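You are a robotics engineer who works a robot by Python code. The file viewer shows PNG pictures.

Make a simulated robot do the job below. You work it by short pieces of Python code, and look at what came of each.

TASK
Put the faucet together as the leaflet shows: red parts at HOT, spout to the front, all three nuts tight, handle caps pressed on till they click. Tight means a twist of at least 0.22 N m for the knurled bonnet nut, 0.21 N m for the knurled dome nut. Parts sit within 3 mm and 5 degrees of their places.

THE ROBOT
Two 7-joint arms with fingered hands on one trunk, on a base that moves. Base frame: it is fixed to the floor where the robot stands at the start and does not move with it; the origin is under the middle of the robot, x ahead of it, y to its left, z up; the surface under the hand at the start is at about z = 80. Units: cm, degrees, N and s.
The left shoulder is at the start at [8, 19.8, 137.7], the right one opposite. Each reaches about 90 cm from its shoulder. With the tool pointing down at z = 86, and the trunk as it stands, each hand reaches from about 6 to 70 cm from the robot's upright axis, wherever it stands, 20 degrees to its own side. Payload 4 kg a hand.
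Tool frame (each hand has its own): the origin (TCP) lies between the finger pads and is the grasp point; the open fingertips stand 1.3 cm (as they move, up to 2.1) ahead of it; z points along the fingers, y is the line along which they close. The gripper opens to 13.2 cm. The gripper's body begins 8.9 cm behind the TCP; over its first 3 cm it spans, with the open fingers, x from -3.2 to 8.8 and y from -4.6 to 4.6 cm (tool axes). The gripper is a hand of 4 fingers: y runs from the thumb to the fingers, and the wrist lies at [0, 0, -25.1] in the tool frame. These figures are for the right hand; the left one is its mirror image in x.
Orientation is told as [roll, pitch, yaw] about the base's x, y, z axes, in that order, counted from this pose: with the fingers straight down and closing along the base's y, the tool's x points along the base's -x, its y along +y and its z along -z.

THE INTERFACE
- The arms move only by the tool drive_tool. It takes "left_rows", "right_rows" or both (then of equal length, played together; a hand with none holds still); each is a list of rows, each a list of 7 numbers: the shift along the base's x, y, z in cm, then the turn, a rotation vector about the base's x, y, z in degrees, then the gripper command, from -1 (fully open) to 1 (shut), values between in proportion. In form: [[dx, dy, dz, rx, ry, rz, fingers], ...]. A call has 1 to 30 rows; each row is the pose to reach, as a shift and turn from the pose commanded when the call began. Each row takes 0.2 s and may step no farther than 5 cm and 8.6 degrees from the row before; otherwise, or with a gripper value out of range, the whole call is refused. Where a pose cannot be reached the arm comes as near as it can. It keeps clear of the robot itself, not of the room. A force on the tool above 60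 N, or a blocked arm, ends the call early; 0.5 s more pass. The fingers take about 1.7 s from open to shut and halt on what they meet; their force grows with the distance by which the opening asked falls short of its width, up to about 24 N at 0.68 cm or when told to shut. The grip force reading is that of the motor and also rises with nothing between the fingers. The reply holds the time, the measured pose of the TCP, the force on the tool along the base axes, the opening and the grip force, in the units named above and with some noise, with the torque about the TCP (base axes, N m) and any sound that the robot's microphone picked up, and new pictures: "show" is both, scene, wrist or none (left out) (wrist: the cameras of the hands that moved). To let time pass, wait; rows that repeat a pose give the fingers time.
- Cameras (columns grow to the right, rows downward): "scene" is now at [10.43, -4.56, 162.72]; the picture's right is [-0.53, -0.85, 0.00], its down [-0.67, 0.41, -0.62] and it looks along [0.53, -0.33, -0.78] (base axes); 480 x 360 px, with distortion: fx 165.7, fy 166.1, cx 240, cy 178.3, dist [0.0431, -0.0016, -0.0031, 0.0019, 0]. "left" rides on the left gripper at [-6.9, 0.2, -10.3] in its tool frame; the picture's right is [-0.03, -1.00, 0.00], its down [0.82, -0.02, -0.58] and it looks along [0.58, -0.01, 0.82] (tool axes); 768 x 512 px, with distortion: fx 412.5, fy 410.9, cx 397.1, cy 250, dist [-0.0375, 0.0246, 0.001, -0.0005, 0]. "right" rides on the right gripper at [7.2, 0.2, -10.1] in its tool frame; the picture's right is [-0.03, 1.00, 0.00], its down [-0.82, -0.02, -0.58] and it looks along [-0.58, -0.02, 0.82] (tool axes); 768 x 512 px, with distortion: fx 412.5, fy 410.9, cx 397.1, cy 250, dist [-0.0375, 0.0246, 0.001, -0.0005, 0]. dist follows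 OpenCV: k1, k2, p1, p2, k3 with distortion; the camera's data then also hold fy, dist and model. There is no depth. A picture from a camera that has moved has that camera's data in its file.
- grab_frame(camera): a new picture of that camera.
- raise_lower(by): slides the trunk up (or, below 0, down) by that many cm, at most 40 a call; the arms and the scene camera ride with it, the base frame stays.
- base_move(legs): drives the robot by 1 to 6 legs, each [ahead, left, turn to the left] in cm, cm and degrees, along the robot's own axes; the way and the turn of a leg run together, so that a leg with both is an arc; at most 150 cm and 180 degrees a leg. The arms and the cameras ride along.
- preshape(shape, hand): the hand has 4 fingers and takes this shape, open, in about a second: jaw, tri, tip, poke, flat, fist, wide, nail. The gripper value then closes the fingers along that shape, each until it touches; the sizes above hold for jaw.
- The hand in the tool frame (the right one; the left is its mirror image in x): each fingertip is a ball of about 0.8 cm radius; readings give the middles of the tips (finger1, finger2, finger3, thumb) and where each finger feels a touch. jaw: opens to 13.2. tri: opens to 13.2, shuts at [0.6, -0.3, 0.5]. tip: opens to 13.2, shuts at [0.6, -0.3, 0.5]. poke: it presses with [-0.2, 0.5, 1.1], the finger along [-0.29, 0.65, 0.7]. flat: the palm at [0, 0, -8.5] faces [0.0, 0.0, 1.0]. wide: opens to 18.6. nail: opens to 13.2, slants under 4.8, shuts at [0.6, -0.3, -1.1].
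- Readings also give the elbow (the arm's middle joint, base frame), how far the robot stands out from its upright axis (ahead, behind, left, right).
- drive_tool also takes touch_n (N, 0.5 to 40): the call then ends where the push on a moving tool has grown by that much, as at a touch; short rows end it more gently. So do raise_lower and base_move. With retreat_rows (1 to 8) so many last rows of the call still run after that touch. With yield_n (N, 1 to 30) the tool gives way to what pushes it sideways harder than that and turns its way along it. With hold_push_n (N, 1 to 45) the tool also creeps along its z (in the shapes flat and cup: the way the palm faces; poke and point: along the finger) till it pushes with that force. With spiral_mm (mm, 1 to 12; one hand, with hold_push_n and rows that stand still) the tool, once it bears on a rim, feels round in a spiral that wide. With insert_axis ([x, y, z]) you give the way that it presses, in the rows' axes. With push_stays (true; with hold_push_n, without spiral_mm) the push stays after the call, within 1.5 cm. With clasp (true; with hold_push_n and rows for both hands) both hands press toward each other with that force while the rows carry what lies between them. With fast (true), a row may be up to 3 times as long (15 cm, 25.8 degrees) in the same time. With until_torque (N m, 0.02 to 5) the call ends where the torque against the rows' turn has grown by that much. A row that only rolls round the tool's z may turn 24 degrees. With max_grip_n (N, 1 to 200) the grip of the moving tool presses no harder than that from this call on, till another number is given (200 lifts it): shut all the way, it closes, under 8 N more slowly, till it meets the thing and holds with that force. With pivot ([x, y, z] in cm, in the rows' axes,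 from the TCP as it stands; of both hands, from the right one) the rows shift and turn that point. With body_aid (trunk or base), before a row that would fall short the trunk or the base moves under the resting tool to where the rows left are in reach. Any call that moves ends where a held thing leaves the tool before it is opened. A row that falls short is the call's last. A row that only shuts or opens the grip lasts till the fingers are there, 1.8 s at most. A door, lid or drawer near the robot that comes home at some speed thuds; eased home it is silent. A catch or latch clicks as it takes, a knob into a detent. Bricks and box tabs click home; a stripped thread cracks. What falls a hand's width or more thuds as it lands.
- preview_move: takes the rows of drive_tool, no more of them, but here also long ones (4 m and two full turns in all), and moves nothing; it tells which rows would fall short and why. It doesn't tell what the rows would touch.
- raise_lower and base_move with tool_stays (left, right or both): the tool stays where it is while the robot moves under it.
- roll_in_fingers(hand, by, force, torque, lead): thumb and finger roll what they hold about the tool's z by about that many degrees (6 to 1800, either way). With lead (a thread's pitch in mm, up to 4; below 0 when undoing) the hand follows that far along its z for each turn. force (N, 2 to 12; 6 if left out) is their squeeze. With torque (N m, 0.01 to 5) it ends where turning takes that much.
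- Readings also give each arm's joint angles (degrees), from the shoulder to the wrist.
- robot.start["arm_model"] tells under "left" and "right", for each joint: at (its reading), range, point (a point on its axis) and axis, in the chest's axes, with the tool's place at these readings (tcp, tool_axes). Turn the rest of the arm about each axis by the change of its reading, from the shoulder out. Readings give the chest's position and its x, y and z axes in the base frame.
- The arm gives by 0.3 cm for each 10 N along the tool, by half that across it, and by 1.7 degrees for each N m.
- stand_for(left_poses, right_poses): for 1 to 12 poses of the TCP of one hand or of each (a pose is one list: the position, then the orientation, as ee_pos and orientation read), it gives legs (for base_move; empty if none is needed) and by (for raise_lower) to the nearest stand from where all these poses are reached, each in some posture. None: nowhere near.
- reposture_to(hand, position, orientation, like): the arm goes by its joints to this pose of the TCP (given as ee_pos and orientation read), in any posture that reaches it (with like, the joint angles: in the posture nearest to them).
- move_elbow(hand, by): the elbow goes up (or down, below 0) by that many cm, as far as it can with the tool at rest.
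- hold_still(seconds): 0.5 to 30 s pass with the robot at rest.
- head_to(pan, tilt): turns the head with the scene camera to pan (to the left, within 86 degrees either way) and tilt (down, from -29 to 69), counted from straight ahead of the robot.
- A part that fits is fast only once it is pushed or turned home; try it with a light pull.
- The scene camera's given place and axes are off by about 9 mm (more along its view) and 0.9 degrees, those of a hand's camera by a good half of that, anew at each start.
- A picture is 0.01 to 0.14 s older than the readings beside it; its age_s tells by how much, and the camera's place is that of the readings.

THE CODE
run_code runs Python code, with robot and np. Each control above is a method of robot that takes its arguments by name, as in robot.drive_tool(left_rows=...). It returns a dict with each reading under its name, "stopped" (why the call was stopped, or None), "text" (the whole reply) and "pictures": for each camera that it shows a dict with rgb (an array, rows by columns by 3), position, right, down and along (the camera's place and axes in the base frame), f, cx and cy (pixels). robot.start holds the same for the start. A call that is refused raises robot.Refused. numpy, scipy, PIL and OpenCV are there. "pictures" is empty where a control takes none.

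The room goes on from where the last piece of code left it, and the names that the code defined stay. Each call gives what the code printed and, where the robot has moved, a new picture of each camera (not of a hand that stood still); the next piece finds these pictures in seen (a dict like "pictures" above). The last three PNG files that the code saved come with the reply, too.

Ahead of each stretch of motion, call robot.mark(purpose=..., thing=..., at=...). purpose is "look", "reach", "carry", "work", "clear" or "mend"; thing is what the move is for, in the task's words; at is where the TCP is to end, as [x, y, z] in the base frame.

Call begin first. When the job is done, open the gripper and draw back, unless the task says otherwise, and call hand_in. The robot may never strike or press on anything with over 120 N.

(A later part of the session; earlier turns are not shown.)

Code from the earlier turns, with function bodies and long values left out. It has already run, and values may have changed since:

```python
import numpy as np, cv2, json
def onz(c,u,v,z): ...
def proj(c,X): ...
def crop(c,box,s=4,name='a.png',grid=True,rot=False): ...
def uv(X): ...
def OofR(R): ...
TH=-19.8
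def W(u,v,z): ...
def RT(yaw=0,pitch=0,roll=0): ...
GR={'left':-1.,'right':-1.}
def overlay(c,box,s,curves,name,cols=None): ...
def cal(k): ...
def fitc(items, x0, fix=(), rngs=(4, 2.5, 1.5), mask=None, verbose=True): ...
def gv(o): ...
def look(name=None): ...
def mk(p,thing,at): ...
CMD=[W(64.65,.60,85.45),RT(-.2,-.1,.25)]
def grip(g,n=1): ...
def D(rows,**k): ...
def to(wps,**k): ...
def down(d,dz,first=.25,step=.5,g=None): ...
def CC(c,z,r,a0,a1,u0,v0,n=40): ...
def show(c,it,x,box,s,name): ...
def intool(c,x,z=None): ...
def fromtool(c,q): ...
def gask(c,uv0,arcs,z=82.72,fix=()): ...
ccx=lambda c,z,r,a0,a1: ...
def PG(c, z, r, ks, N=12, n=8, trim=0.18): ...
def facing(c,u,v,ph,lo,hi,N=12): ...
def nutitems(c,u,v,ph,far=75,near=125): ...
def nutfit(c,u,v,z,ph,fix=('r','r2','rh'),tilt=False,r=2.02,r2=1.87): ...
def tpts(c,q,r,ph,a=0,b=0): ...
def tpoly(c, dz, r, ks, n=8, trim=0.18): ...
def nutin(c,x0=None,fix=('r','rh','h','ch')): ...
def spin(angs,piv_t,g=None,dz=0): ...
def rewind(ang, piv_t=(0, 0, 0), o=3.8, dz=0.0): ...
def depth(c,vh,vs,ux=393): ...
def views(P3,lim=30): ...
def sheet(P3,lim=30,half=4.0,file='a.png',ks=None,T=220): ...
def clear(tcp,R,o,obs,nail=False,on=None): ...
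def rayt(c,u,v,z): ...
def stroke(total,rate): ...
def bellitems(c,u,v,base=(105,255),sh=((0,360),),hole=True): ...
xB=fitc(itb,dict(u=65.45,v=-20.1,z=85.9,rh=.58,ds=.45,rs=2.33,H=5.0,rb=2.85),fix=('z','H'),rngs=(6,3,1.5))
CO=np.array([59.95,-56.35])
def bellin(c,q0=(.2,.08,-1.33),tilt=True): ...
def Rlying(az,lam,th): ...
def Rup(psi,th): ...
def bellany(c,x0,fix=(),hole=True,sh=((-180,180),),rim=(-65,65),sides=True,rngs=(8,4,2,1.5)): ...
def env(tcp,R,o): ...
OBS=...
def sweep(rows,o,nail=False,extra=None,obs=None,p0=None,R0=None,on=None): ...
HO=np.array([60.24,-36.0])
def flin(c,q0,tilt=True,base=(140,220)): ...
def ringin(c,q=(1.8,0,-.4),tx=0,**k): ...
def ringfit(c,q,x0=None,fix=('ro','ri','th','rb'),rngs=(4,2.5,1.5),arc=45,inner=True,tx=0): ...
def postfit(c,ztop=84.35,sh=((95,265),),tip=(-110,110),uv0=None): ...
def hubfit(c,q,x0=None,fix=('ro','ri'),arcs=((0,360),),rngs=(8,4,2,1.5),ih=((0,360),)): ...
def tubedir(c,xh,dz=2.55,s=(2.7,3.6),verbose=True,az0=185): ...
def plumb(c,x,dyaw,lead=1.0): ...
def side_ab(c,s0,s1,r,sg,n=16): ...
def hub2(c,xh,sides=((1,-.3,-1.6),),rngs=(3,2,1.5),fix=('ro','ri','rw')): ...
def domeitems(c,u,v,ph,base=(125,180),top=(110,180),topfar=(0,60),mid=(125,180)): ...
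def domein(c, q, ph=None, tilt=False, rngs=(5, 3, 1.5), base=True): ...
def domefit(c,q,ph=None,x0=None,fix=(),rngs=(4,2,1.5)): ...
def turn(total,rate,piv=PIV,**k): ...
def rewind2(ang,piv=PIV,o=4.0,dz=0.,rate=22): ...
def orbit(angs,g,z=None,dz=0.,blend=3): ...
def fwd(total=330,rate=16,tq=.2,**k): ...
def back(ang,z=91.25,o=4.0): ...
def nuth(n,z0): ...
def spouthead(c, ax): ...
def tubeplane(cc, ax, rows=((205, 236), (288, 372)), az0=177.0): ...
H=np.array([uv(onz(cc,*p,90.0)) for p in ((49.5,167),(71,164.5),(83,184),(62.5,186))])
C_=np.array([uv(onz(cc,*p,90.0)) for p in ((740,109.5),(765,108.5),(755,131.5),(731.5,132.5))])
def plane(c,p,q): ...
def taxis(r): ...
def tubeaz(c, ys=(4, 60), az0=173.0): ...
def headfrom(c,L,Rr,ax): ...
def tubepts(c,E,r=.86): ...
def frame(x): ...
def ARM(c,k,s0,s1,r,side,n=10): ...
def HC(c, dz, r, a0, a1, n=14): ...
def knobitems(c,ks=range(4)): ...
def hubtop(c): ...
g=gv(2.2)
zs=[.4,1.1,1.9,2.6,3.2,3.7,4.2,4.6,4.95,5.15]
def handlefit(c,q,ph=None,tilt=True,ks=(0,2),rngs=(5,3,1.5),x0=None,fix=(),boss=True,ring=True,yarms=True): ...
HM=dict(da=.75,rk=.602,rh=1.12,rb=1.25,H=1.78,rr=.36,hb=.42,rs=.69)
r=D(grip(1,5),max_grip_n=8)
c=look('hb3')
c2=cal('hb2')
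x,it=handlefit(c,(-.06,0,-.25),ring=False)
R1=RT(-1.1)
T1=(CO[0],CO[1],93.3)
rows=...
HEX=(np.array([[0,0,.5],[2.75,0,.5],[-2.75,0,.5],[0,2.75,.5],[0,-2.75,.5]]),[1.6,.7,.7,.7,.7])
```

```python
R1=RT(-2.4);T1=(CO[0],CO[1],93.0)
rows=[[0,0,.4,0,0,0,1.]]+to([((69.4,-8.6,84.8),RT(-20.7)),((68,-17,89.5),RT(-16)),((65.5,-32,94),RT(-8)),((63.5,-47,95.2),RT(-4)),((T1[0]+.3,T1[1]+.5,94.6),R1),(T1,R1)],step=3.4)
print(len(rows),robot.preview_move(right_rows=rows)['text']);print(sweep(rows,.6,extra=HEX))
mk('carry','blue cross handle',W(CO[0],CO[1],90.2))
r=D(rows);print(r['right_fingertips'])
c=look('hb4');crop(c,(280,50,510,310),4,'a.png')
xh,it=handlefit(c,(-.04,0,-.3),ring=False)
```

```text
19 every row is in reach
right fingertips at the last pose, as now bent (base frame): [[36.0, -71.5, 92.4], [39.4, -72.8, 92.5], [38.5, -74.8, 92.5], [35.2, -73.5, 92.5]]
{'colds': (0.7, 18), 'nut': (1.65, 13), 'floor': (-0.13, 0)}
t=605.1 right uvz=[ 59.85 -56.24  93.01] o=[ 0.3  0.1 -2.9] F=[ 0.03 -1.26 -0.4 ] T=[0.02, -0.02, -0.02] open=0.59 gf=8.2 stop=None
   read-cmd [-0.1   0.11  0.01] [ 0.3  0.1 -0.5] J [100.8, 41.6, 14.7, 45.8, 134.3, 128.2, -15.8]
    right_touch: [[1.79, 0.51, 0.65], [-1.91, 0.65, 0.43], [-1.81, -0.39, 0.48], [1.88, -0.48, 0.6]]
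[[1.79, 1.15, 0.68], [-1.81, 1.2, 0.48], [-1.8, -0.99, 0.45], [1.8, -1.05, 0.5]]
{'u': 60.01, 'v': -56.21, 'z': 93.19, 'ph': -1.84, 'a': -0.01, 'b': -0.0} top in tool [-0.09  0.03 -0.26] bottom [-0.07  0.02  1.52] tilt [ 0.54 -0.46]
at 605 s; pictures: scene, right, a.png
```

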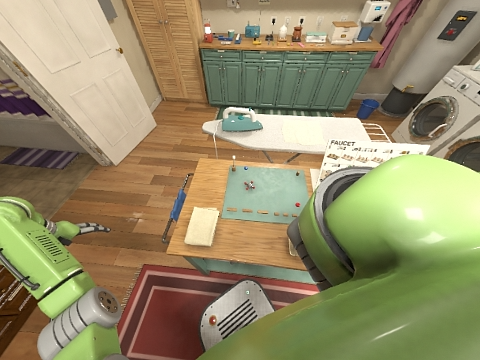

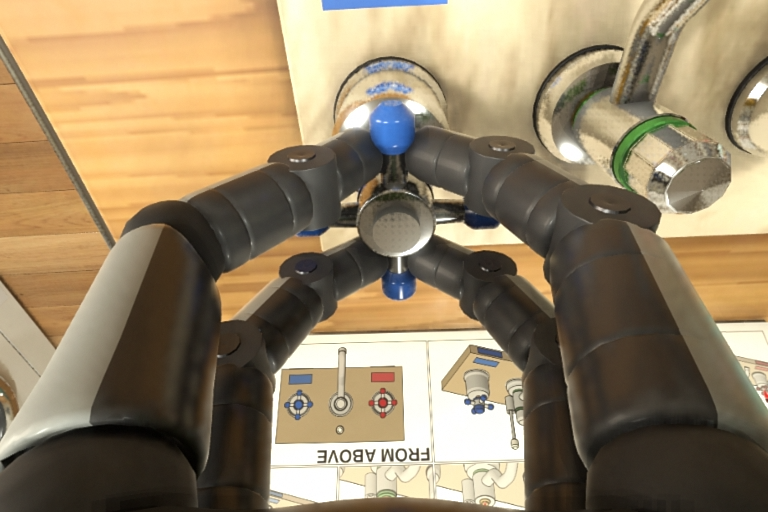

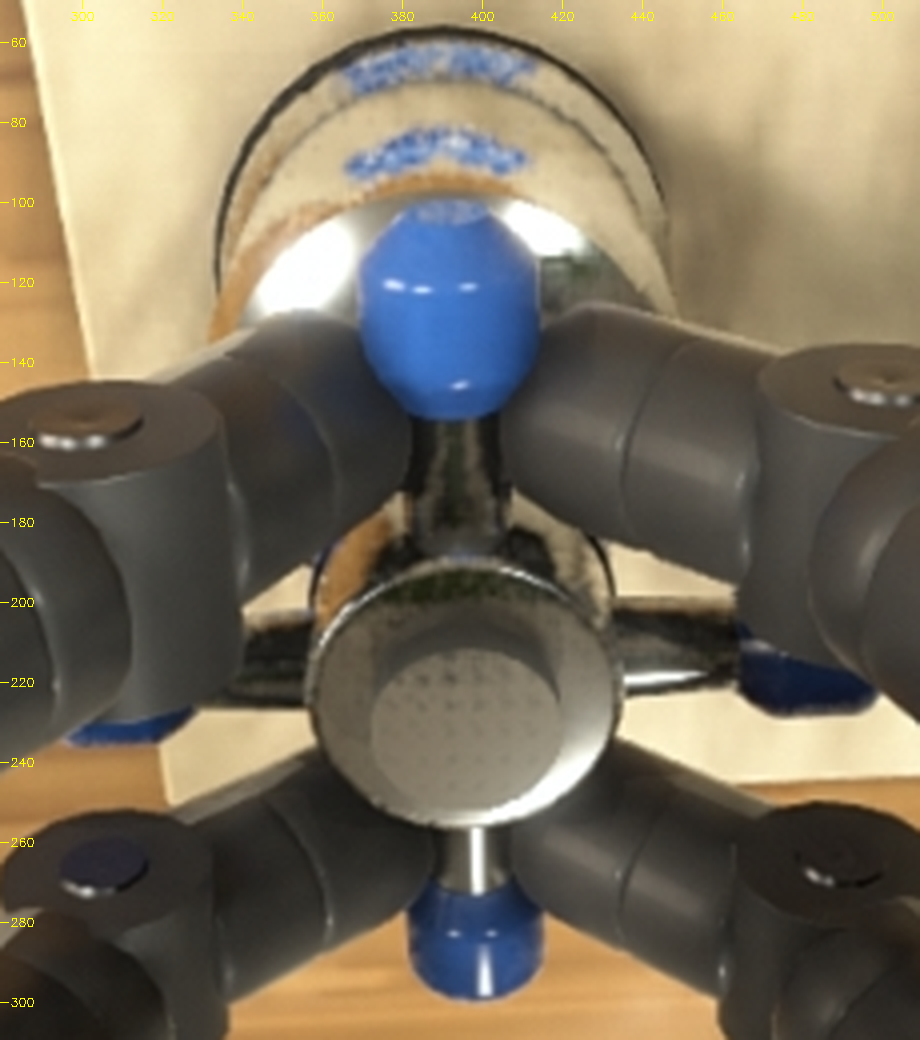

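```python
def bellref(c,uv0,sh=((115,160),(200,245)),bs=((110,250),),rngs=(6,3,1.5)):
    it1=[CC(c,'z',2.301,a,b,*uv0) for a,b in sh];x1=fitc(it1,dict(u=uv0[0],v=uv0[1],z=87.51),fix=('z',),rngs=rngs,verbose=False)
    it2=[CC(c,'z',2.83,a,b,*uv0) for a,b in bs];x2=fitc(it2,dict(u=x1['u'],v=x1['v'],z=82.8),fix=('z',),rngs=(3,2,1.5),verbose=False)
    print('shoulder',round(x1['u'],2),round(x1['v'],2),intool(c,x1,90.1),'base',round(x2['u'],2),round(x2['v'],2),intool(c,x2,90.1))
    return x1,x2,[proj(c,f(x1)) for _,f in it1]+[proj(c,f(x2)) for _,f in it2]
x1,x2,cu=bellref(c,(59.95,-56.4),sh=((130,165),(195,230)));overlay(c,(320,45,465,145),7,cu,'a.png')
c2=cal('dn22');y1,y2,cu2=bellref(c2,(59.9,-56.6),sh=((0,100),(130,360)),bs=((130,240),))
overlay(c2,(0,0,240,175),5,cu2,'b.png');crop(c2,(0,70,105,140),11,'c.png')
```

```text
shoulder 60.02 -56.36 [-0.11 -0.13  2.83] base 60.07 -56.36 [-0.17 -0.13  2.83]
shoulder 60.02 -56.58 [  2.94 -10.35   0.79] base 60.0 -56.54 [  2.96 -10.3    0.79]
at 605 s; pictures: a.png, b.png, c.png
```

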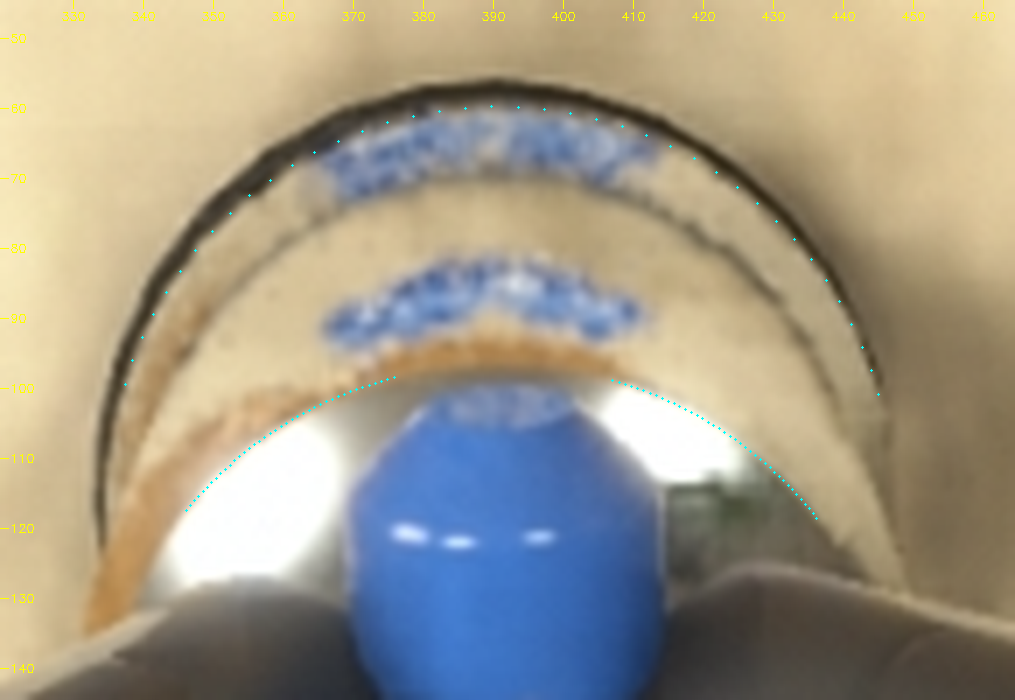

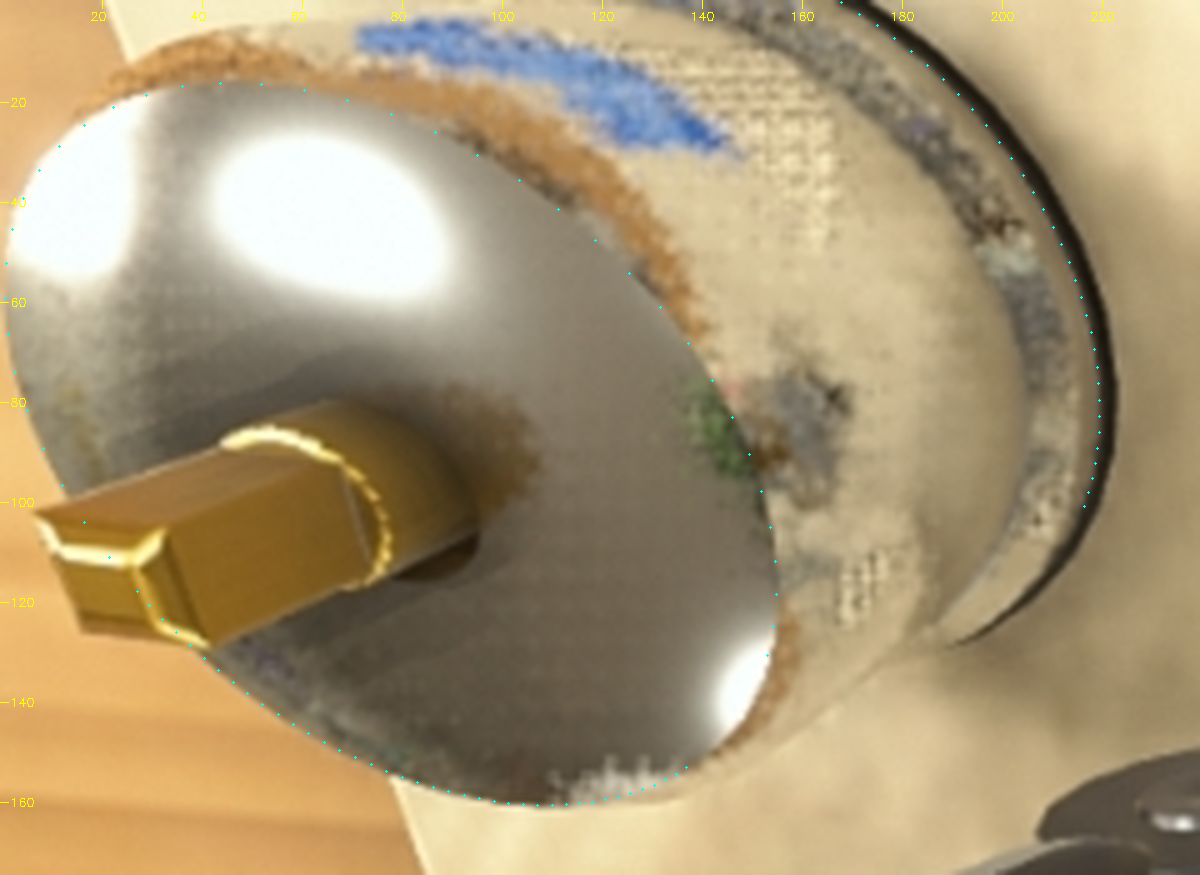

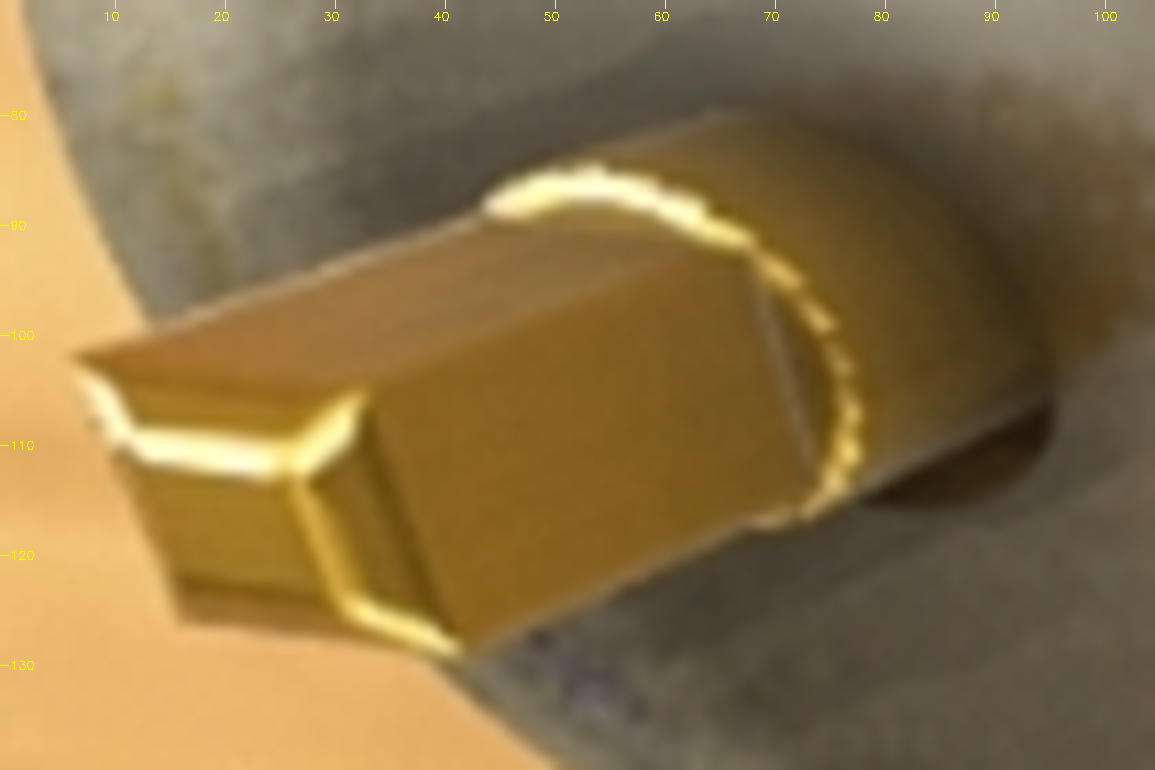

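```python
S=np.array([uv(onz(c2,*p,90.0)) for p in ((6.5,102),(33,105),(42,129),(16,126))]);print(S,S.mean(0)[:2]-[y1['u'],y1['v']])
print([round((np.degrees(np.arctan2(*(S[(i+1)%4]-S[i])[1::-1]))+45)%90-45,1) for i in range(4)])
itS=[CC(c2,'z',.49,110,250,60,-56.5)];xs=fitc(itS,dict(u=59.95,v=-56.58,z=88.68),fix=('z',),rngs=(3,2,1.5));print(xs['u']-y1['u'],xs['v']-y1['v'])
c3=cal('dn19');z1,z2,cu3=bellref(c3,(59.95,-56.45),sh=((60,130),(150,300)),bs=((130,240),));print(C_.mean(0)[:2]-[z1['u'],z1['v']])
w1,w2,cu4=bellref(c3,(60.35,-35.95),sh=((0,360),),bs=((130,240),));print('HOT',H.mean(0)[:2]-[w1['u'],w1['v']])
w3,w4,cu5=bellref(c2,(60.35,-36.1),sh=((0,120),(170,300)),bs=((130,240),))
overlay(c3,(540,0,768,175),4,cu3,'a.png');overlay(c3,(20,25,250,215),4,cu4,'b.png');overlay(c2,(540,40,768,215),5,cu5,'c.png')
```

```text
[[ 59.59 -56.92  90.  ]
 [ 59.6  -56.24  90.  ]
 [ 60.28 -56.27  90.  ]
 [ 60.26 -56.96  90.  ]] [-0.09 -0.01]
[np.float64(-1.5), np.float64(-2.7), np.float64(-2.0), np.float64(-3.9)]
{'u': 59.97, 'v': -56.524, 'z': 88.68} n 39 med 0.24
-0.051069849543296186 0.058881516790052046
shoulder 60.0 -56.39 [ 2.64 10.23  0.93] base 60.02 -56.35 [ 2.66 10.19  0.93]
[-0.08 -0.04]
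shoulder 60.35 -35.97 [  1.14 -10.13   0.94] base 60.35 -36.01 [  1.15 -10.09   0.94]
HOT [-0.01  0.06]
shoulder 60.41 -36.2 [0.46 9.89 0.85] base 60.47 -36.23 [0.41 9.85 0.85]
at 605 s; pictures: a.png, b.png, c.png
```

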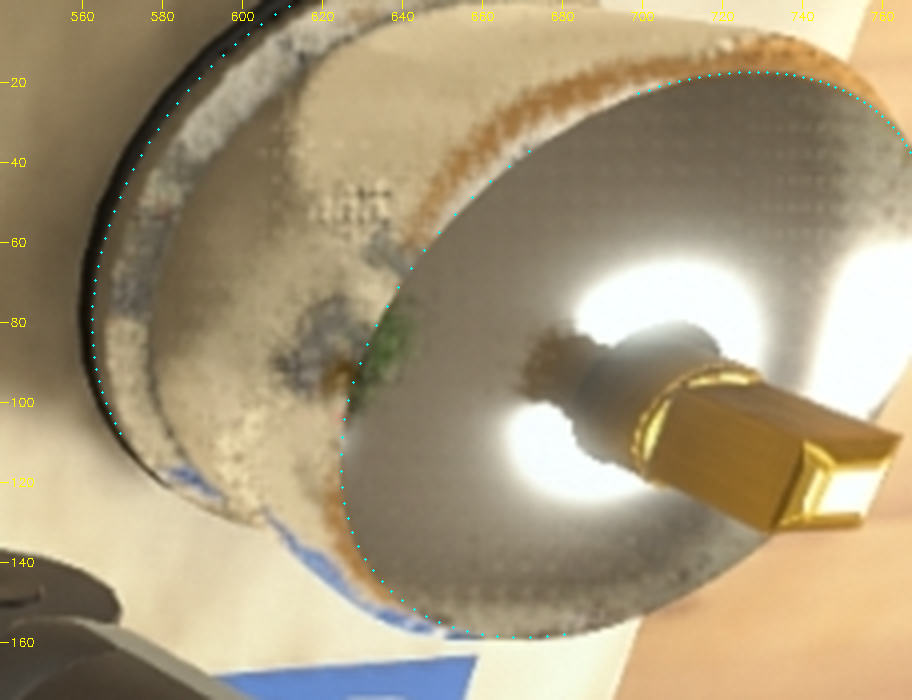

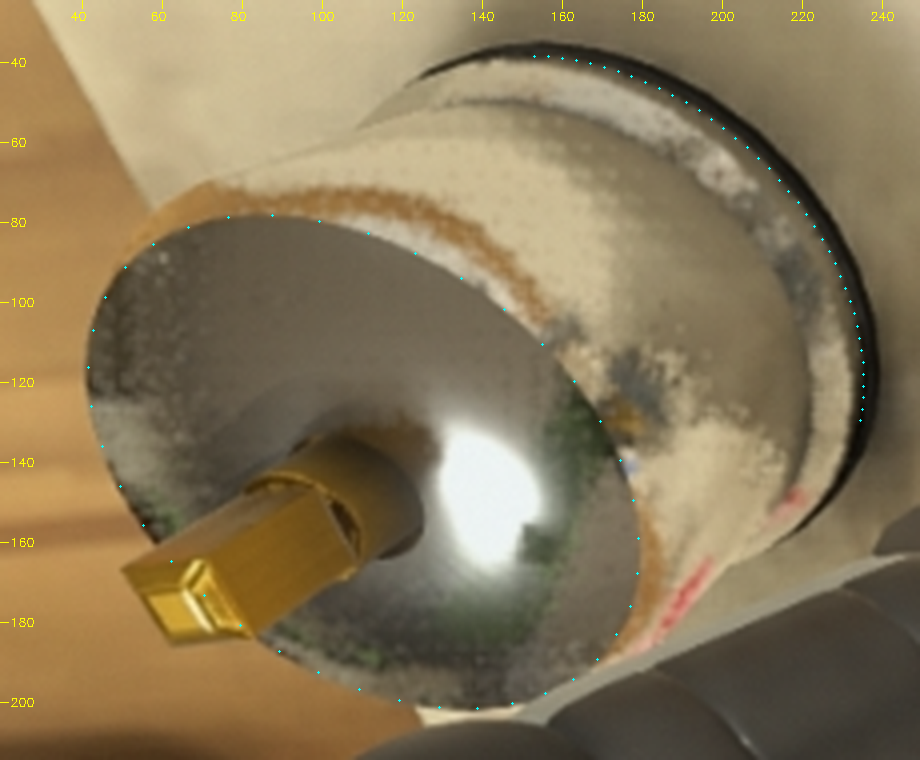

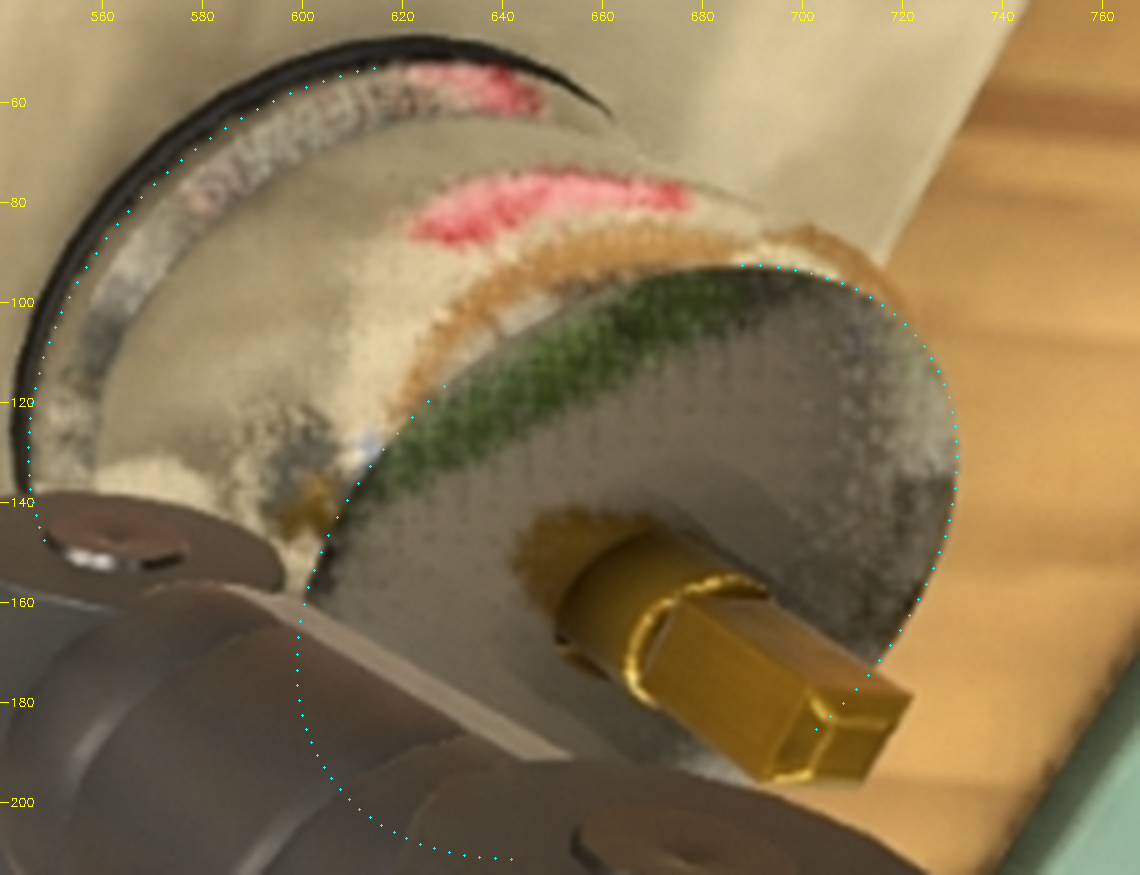

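```python
r=D(down((-.05,-.13),3.1,first=.25,step=.4),touch_n=3);print(r['right_fingertips'])
c=look('hb5')
xh,it=handlefit(c,(-.07,0,-.3),ring=False);x1,x2,cu=bellref(c,(60.02,-56.38),sh=((135,160),(200,225)))
overlay(c,(280,50,510,310),4,cu+[proj(c,f(xh)) for _,f in it],'a.png')
```

```text
t=607.5 right uvz=[ 59.86 -56.44  90.03] o=[ 0.2  0.2 -2.4] F=[-0.91 -0.12 -0.5 ] T=[-0.01, 0.03, 0.04] open=0.59 gf=8.7 stop=stopped in row 9 (right hand): the force on the tool changed by as much as was asked; the commanded pose now lies on the row's line, as far along as the tool got
   read-cmd [0. 0. 0.] [0. 0. 0.] J [100.9, 43.1, 10.4, 44.2, 138.5, 121.1, -12.0]
    right_touch: [[1.76, 0.48, 0.63], [-1.87, 0.63, 0.55], [-1.79, -0.44, 0.48], [1.9, -0.46, 0.54]]
    stopped in row 9 (right hand): the force on the tool changed by as much as was asked; the commanded pose now lies on the row's line, as far along as the tool got
[[1.79, 1.15, 0.68], [-1.81, 1.2, 0.48], [-1.8, -0.99, 0.45], [1.81, -0.94, 0.53]]
{'u': 60.02, 'v': -56.32, 'z': 90.59, 'ph': -0.89, 'a': -0.02, 'b': -0.01} top in tool [-0.07  0.05 -0.3 ] bottom [-0.04  0.02  1.48] tilt [ 0.77 -0.86]
shoulder 59.99 -56.42 [-0.04 -0.05  0.19] base 60.0 -56.37 [-0.05 -0.    0.19]
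at 608 s; pictures: scene, right, a.png
```

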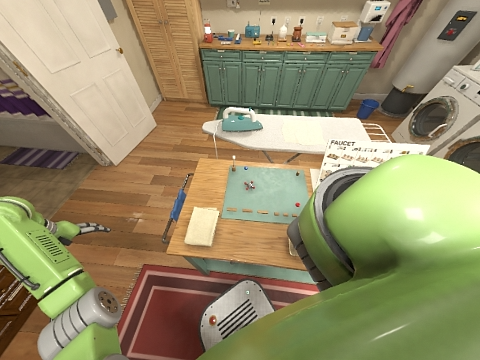

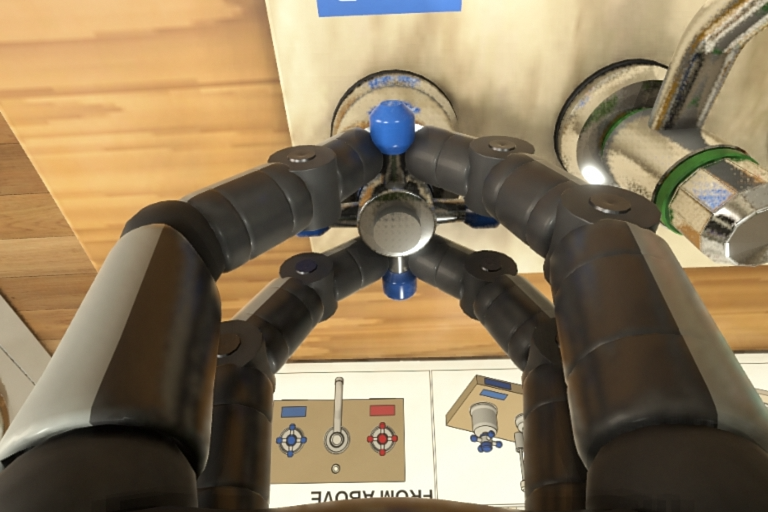

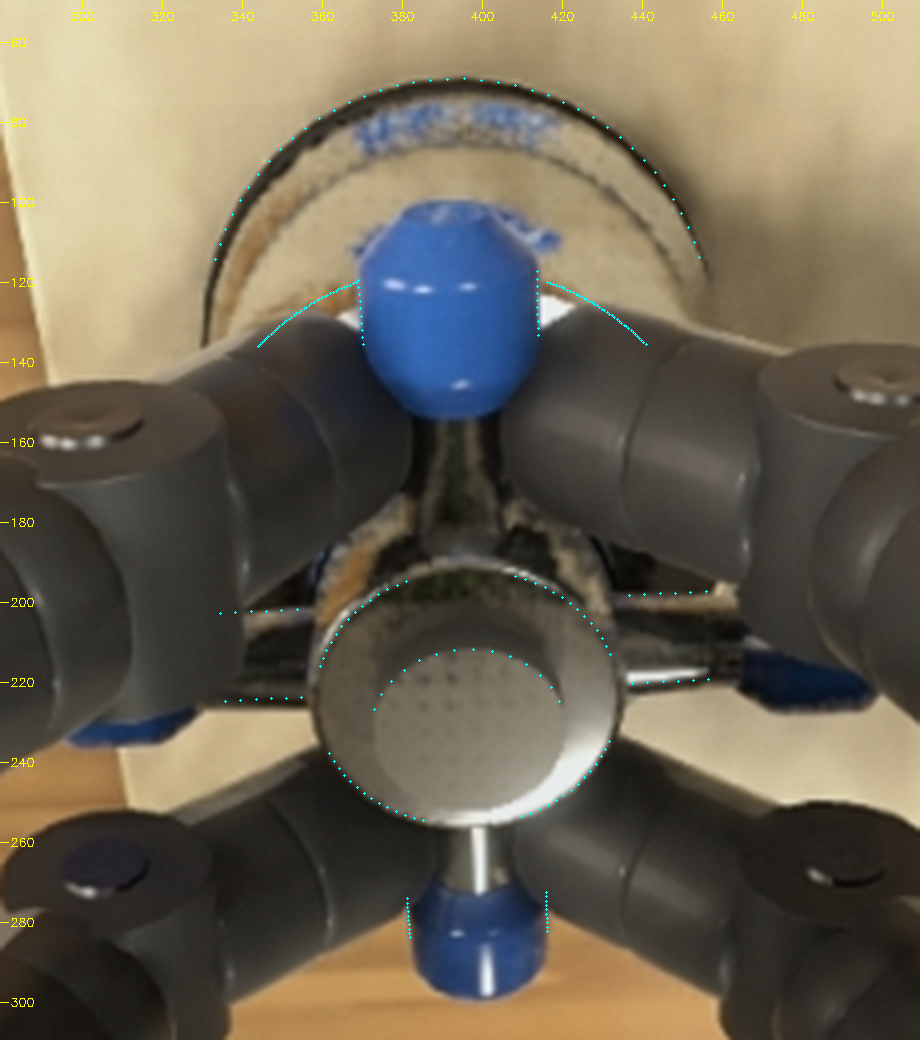

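```python
mk('work','blue cross handle',CMD[0])
r=D(grip(1,5),hold_push_n=7);print(r['right_fingertips'])
c=look('hb6')
xh,it=handlefit(c,(-.07,0,-.3),ring=False)
crop(c,(280,50,510,310),4,'a.png')
RH=np.array([80.2,8.5])
for n in ('w1','nb3','dn3','gr1'):
    cc=cal(n);it2=hubtop(cc);xx=fitc(it2,dict(u=80.2,v=8.5,z=82.66,ph=-25,**HM),fix=('z','ph')+tuple(HM),rngs=(8,4,1.5),verbose=False);print(n,xx['u'],xx['v'])
cc=cal('dn3');crop(cc,(0,20,170,190),5,'b.png')
```

```text
t=608.7 right uvz=[ 59.87 -56.48  90.1 ] o=[ 0.  -0.1 -2.5] F=[-1.14  1.4   5.4 ] T=[0.03, 0.02, 0.0] open=0.59 gf=7.7 stop=None
   read-cmd [0. 0. 0.] [0. 0. 0.] J [100.8, 43.3, 10.0, 44.1, 138.9, 120.4, -11.6]
    right_touch: [[1.8, 0.49, 0.63], [-1.89, 0.67, 0.49], [-1.82, -0.42, 0.47], [1.95, -0.42, 0.52]]
[[1.79, 1.15, 0.68], [-1.81, 1.2, 0.48], [-1.8, -0.99, 0.45], [1.81, -0.94, 0.53]]
{'u': 59.89, 'v': -56.42, 'z': 90.43, 'ph': -1.0, 'a': -0.02, 'b': -0.01} top in tool [-0.08  0.05 -0.32] bottom [-0.05  0.04  1.46] tilt [ 0.91 -0.28]
w1 80.25545342060923 8.472742382067569
nb3 80.3031149493827 8.518479999051745
dn3 80.29669163543774 8.634504618467398
gr1 80.23182534918801 8.562444877204287
at 609 s; pictures: scene, a.png, b.png
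```

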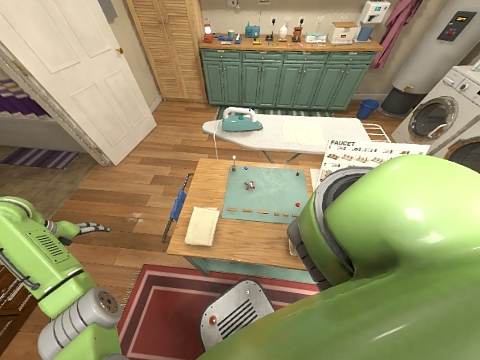

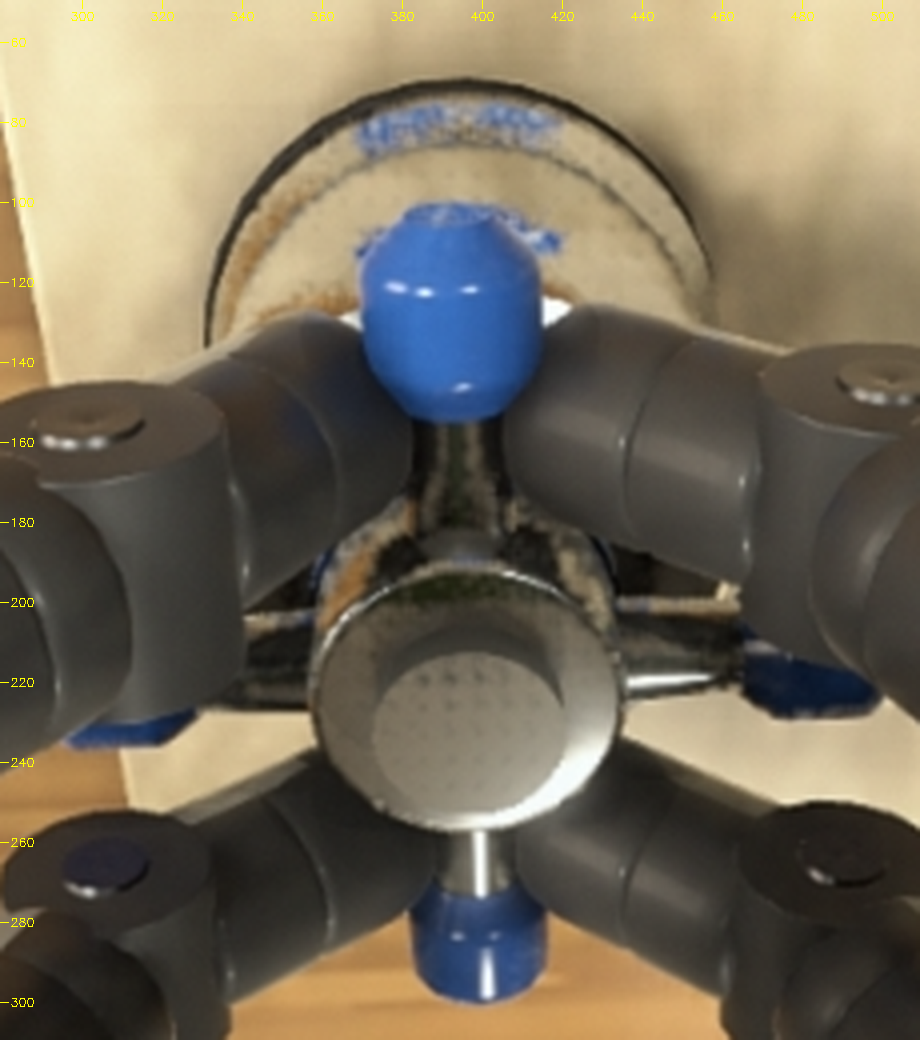

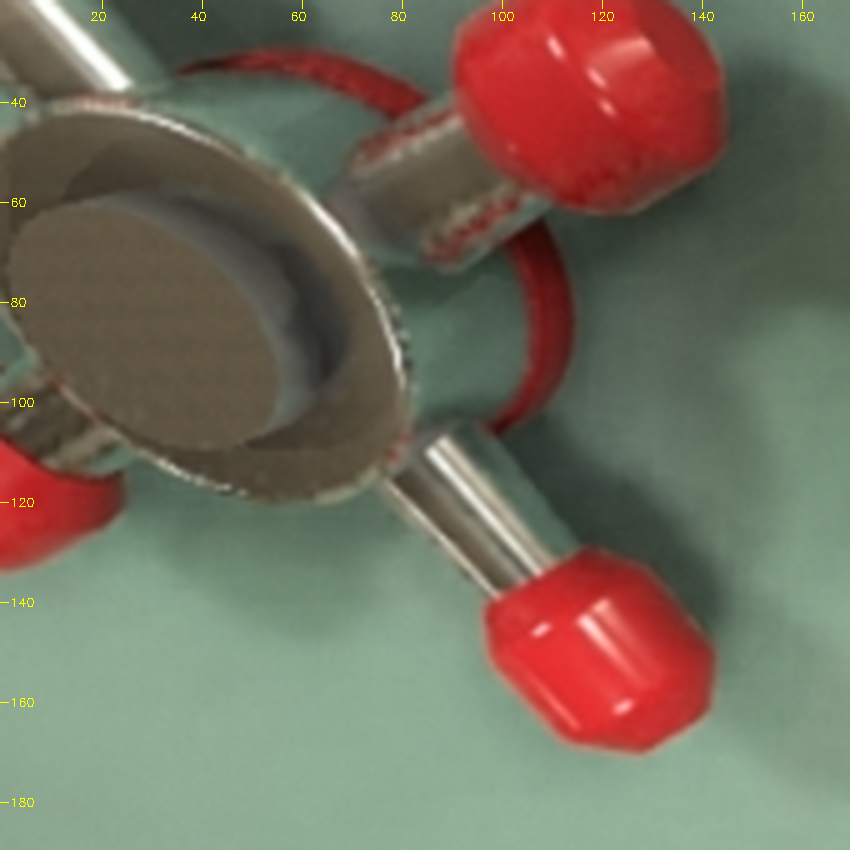

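```python
ks=[uv(onz(cc,*p,81.85)) for p in ((119.5,149),(117,37))];print(ks,[(np.degrees(np.arctan2(k[1]-8.63,k[0]-80.3))+45)%90-45 for k in ks])
xx=fitc(knobitems(cc,(0,1,2,3))+hubtop(cc),dict(u=80.3,v=8.63,z=82.66,ph=np.mean([(np.degrees(np.arctan2(k[1]-8.63,k[0]-80.3))+45)%90-45 for k in ks]),**HM),fix=('z',)+tuple(HM),rngs=(3,1.5))
RH=np.array([80.27,8.53]);R1=RT(xx['ph'])
OBS.pop('colds');OBS['hb']=(59.93,-56.43,1.25,90.9)
g=gv(2.4)
rows=[[0,0,0,0,0,0,g]];GR['right']=g
rows+=to([((59.9,-56.45,92.8),RT(-2.5),g),((61.5,-53,94.6),RT(-3),gv(3)),((66,-40,94.3),RT(xx['ph']*.25),gv(4.8)),((72,-15,91),RT(xx['ph']*.7),gv(4.8)),((RH[0]-.3,RH[1]-1,88.2),R1,gv(4.8)),((RH[0],RH[1],87.6),R1,gv(4.8))],step=4.2)
print(len(rows),robot.preview_move(right_rows=rows)['text']);print(sweep(rows,4.8));print(np.round(rows[:4],1))
```

```text
[array([78.13,  9.96, 81.85]), array([79.36,  6.31, 81.85])] [np.float64(-31.546865173148404), np.float64(-22.1630576766469)]
{'u': 80.308, 'v': 8.645, 'z': 82.66, 'ph': -26.977, 'da': 0.852, 'rk': 0.61, 'rh': 1.125, 'rb': 1.25, 'H': 1.78, 'rr': 0.345, 'hb': 0.383, 'rs': 0.705} n 50 med 0.26
20 every row is in reach
right fingertips at the last pose, as now bent (base frame): [[78.0, -17.0, 86.6], [80.5, -19.5, 86.7], [78.9, -21.1, 86.7], [76.4, -18.4, 86.7]]
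{'cold': (1.27, 0), 'nut': (1.11, 3), 'hb': (1.53, 0)}
[[ 0.   0.   0.   0.   0.   0.   0.6]
 [ 0.   0.   2.   0.   0.1 -0.   0.6]
 [ 2.2  2.2  4.2  0.   0.1 -0.4  0.6]
 [ 4.8  5.3  4.4  0.   0.1 -1.4  0.5]]
at 609 s; pictures: scene
```

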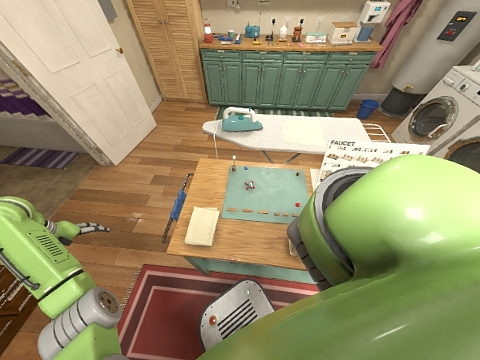

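```python
rows=[rows[0],[0,0,1.0,0,0,0,g],[0,0,2.9,0,0,0,g]]+rows[2:]
mk('clear','blue cross handle',W(RH[0],RH[1],87.6))
r=D(rows[:]) if False else None
mk('reach','red cross handle',W(RH[0],RH[1],82.4))
r=D(rows)
c=look('hr1')
it=knobitems(c)+hubtop(c)+[HC(c,'-H','rb',125,158),HC(c,'-H','rb',202,235)]
x=fitc(it,dict(u=RH[0],v=RH[1],z=82.66,ph=-27,**HM),fix=('z',)+tuple(HM),rngs=(6,3,1.5));print(intool(c,x));show(c,it,x,(295,45,495,240),5,'a.png')
```

```text
t=615.3 right uvz=[80.15  8.58 87.18] o=[  0.    0.2 -27. ] F=[-0.35  0.09  1.1 ] T=[0.0, 0.03, -0.01] open=4.67 gf=0.1 stop=None
   read-cmd [-0.12  0.05 -0.42] [ 0.    0.2  -0.02] J [22.0, 26.0, 2.1, 80.7, 126.4, 139.7, 79.3]
{'u': 80.196, 'v': 8.568, 'z': 82.66, 'ph': -26.51, 'da': 0.852, 'rk': 0.61, 'rh': 1.125, 'rb': 1.25, 'H': 1.78, 'rr': 0.345, 'hb': 0.383, 'rs': 0.705} n 163 med 0.22
[-0.18 -0.01  4.54]
at 615 s; pictures: scene, right, a.png
```

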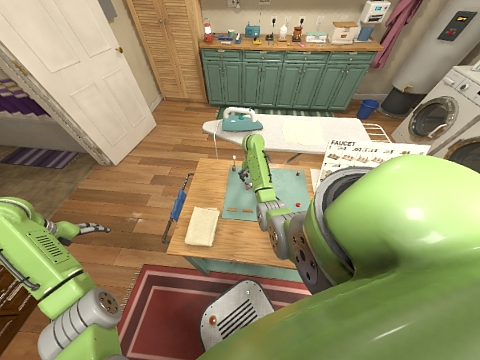

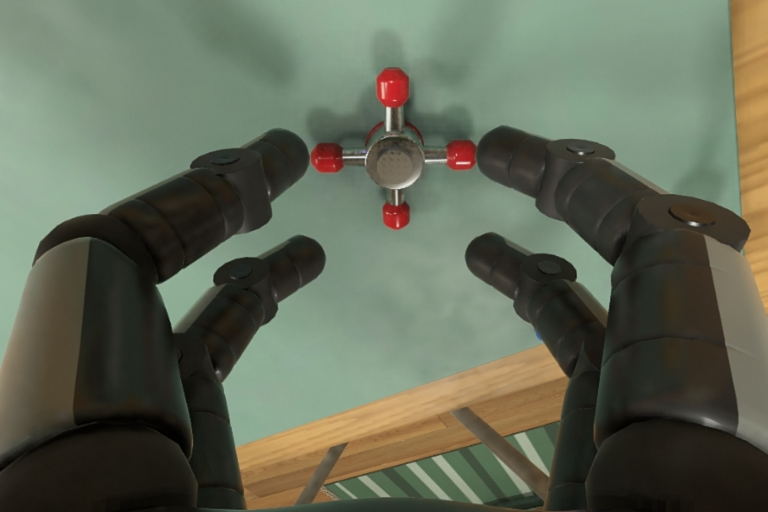

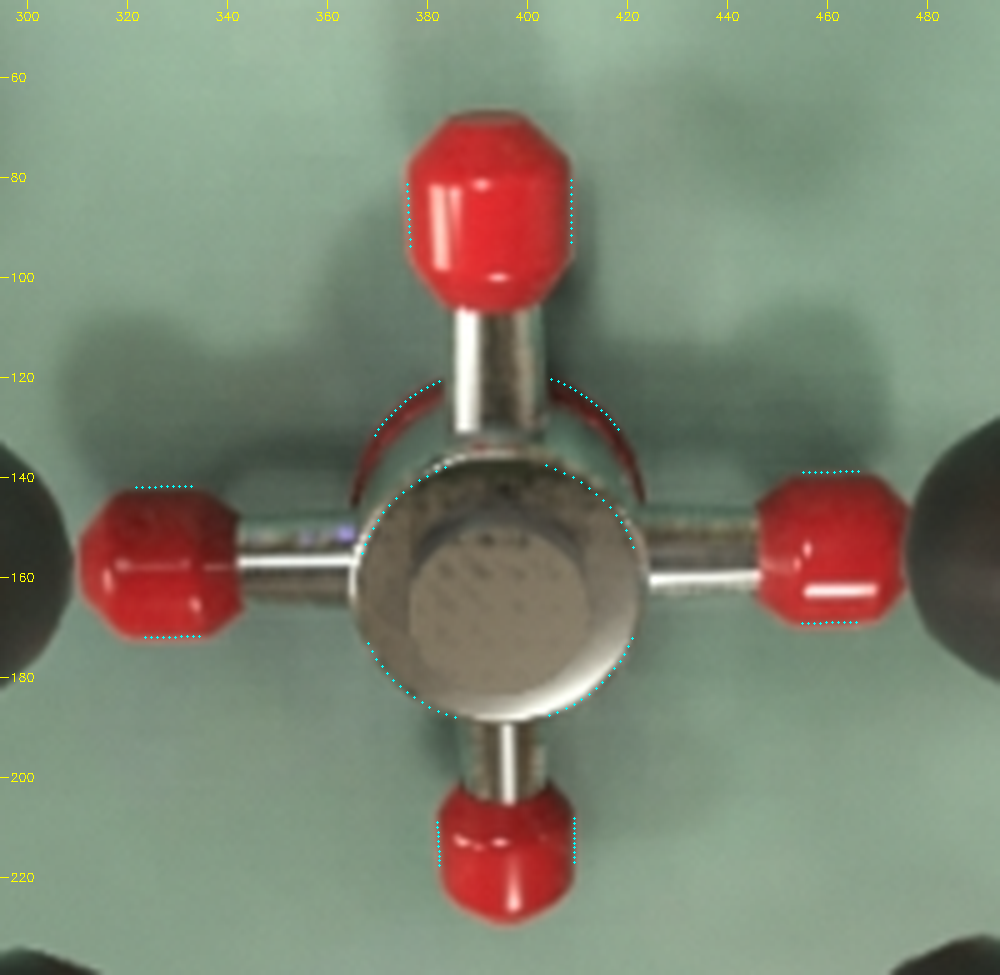

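```python
g=gv(2.2)
zs=[.4,1.1,1.9,2.6,3.2,3.7,4.2,4.55,4.8,5.0]
rows=[[*map(float,W(.0,0,-z)),0,0,0,g] for z in zs]
r=D(rows,touch_n=3);print(r['right_fingertips'])
c=look('hr2')
xh,it=handlefit(c,(-.1,0,-.3),tilt=False);show(c,it,xh,(290,80,510,310),4,'a.png')
```

```text
t=617.9 right uvz=[80.2   8.62 82.24] o=[  0.1   0.3 -27. ] F=[-0.7   0.17  0.5 ] T=[-0.02, 0.0, 0.02] open=2.25 gf=0.0 stop=None
   read-cmd [-0.07  0.09 -0.36] [ 0.1   0.3  -0.02] J [22.1, 27.0, -2.6, 76.2, 136.2, 125.3, 88.9]
    right_touch: [-, [-2.06, 1.76, 1.51], -, -]
[[1.82, 1.81, 0.49], [-1.83, 1.89, 0.59], [-1.82, -1.87, 0.52], [1.77, -1.94, 0.59]]
{'u': 80.34, 'v': 8.55, 'z': 82.61, 'ph': -26.3} top in tool [-0.18  0.03 -0.25] bottom [-0.18  0.02  1.53] tilt [-0.11 -0.12]
at 618 s; pictures: scene, right, a.png
```

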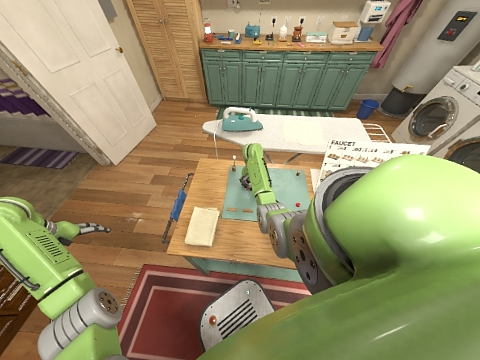

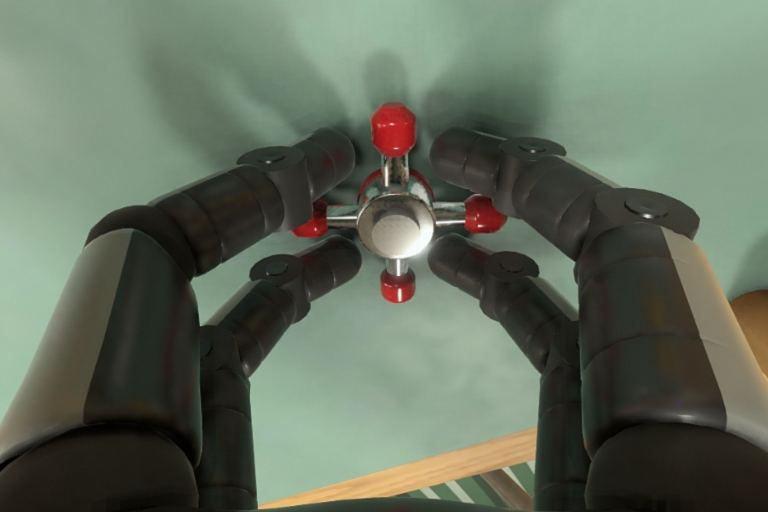

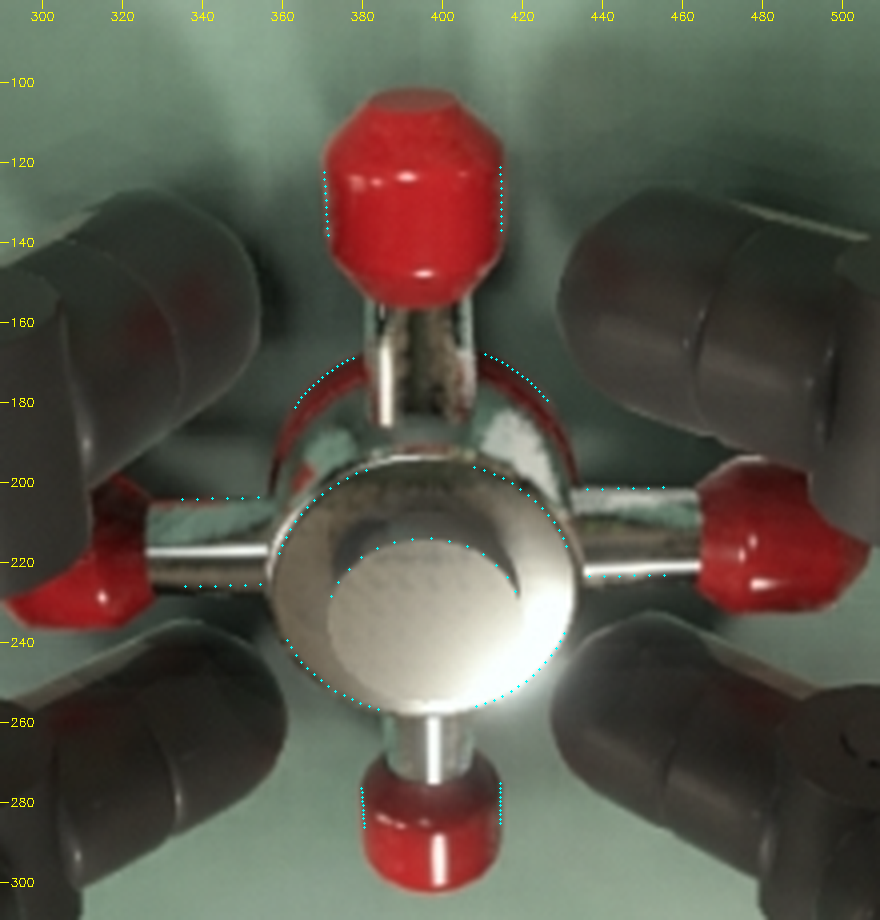

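```python
rows=[[*map(float,W(.08,-.04,.13)),0,0,0,g]]+[[*map(float,W(.08,-.04,.13)),0,0,0,1.]]*5
r=D(rows,max_grip_n=8);print(r['right_fingertips'])
c=look('hr3')
xh,it=handlefit(c,(-.1,0,-.25),ring=False);show(c,it,xh,(290,80,510,310),4,'a.png')
OBS.pop('rh');dy=xh['ph']-(OofR(c['ctcp'][1])[2]-TH);print(dy)
R1=RT(-.6-dy);T1=(HO[0]-.05,HO[1],93.0)
rows=[[0,0,.5,0,0,0,1.]]+to([((80.1,8.2,85),RT(-27)),((75,-5,88.5),RT(-20)),((68,-20,91.5),RT(-10)),((62,-32,94),RT(-3)),((T1[0],T1[1],94),R1),(T1,R1)],step=3.4)
print(len(rows),robot.preview_move(right_rows=rows)['text']);print(sweep(rows,.6,extra=HEX))
```

```text
t=619.9 right uvz=[80.36  8.66 82.3 ] o=[  0.1   0.3 -27. ] F=[-0.67  0.4   0.8 ] T=[0.0, 0.0, 0.03] open=0.75 gf=7.7 stop=None
   read-cmd [ 0.01  0.17 -0.43] [ 0.1   0.3  -0.02] J [22.0, 27.2, -2.6, 76.0, 136.2, 125.3, 88.9]
    right_touch: [[1.87, 0.66, 0.43], [-1.74, 0.44, 0.44], [-1.83, -0.43, 0.54], [1.76, -0.43, 0.53]]
[[1.76, 1.21, 0.31], [-1.77, 1.06, 0.49], [-1.91, -1.14, 0.53], [1.87, -1.05, 0.49]]
{'u': 80.23, 'v': 8.63, 'z': 82.81, 'ph': -28.71, 'a': -0.02, 'b': 0.0} top in tool [-0.01  0.01 -0.47] bottom [ 0.02 -0.    1.31] tilt [ 0.76 -0.44]
-1.703677276300951
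19 every row is in reach
right fingertips at the last pose, as now bent (base frame): [[43.1, -52.4, 92.2], [46.5, -53.8, 92.1], [45.8, -55.8, 92.1], [42.4, -54.5, 92.1]]
{'hots': (0.7, 18), 'floor': (0.25, 0)}
at 620 s; pictures: scene, right, a.png
```

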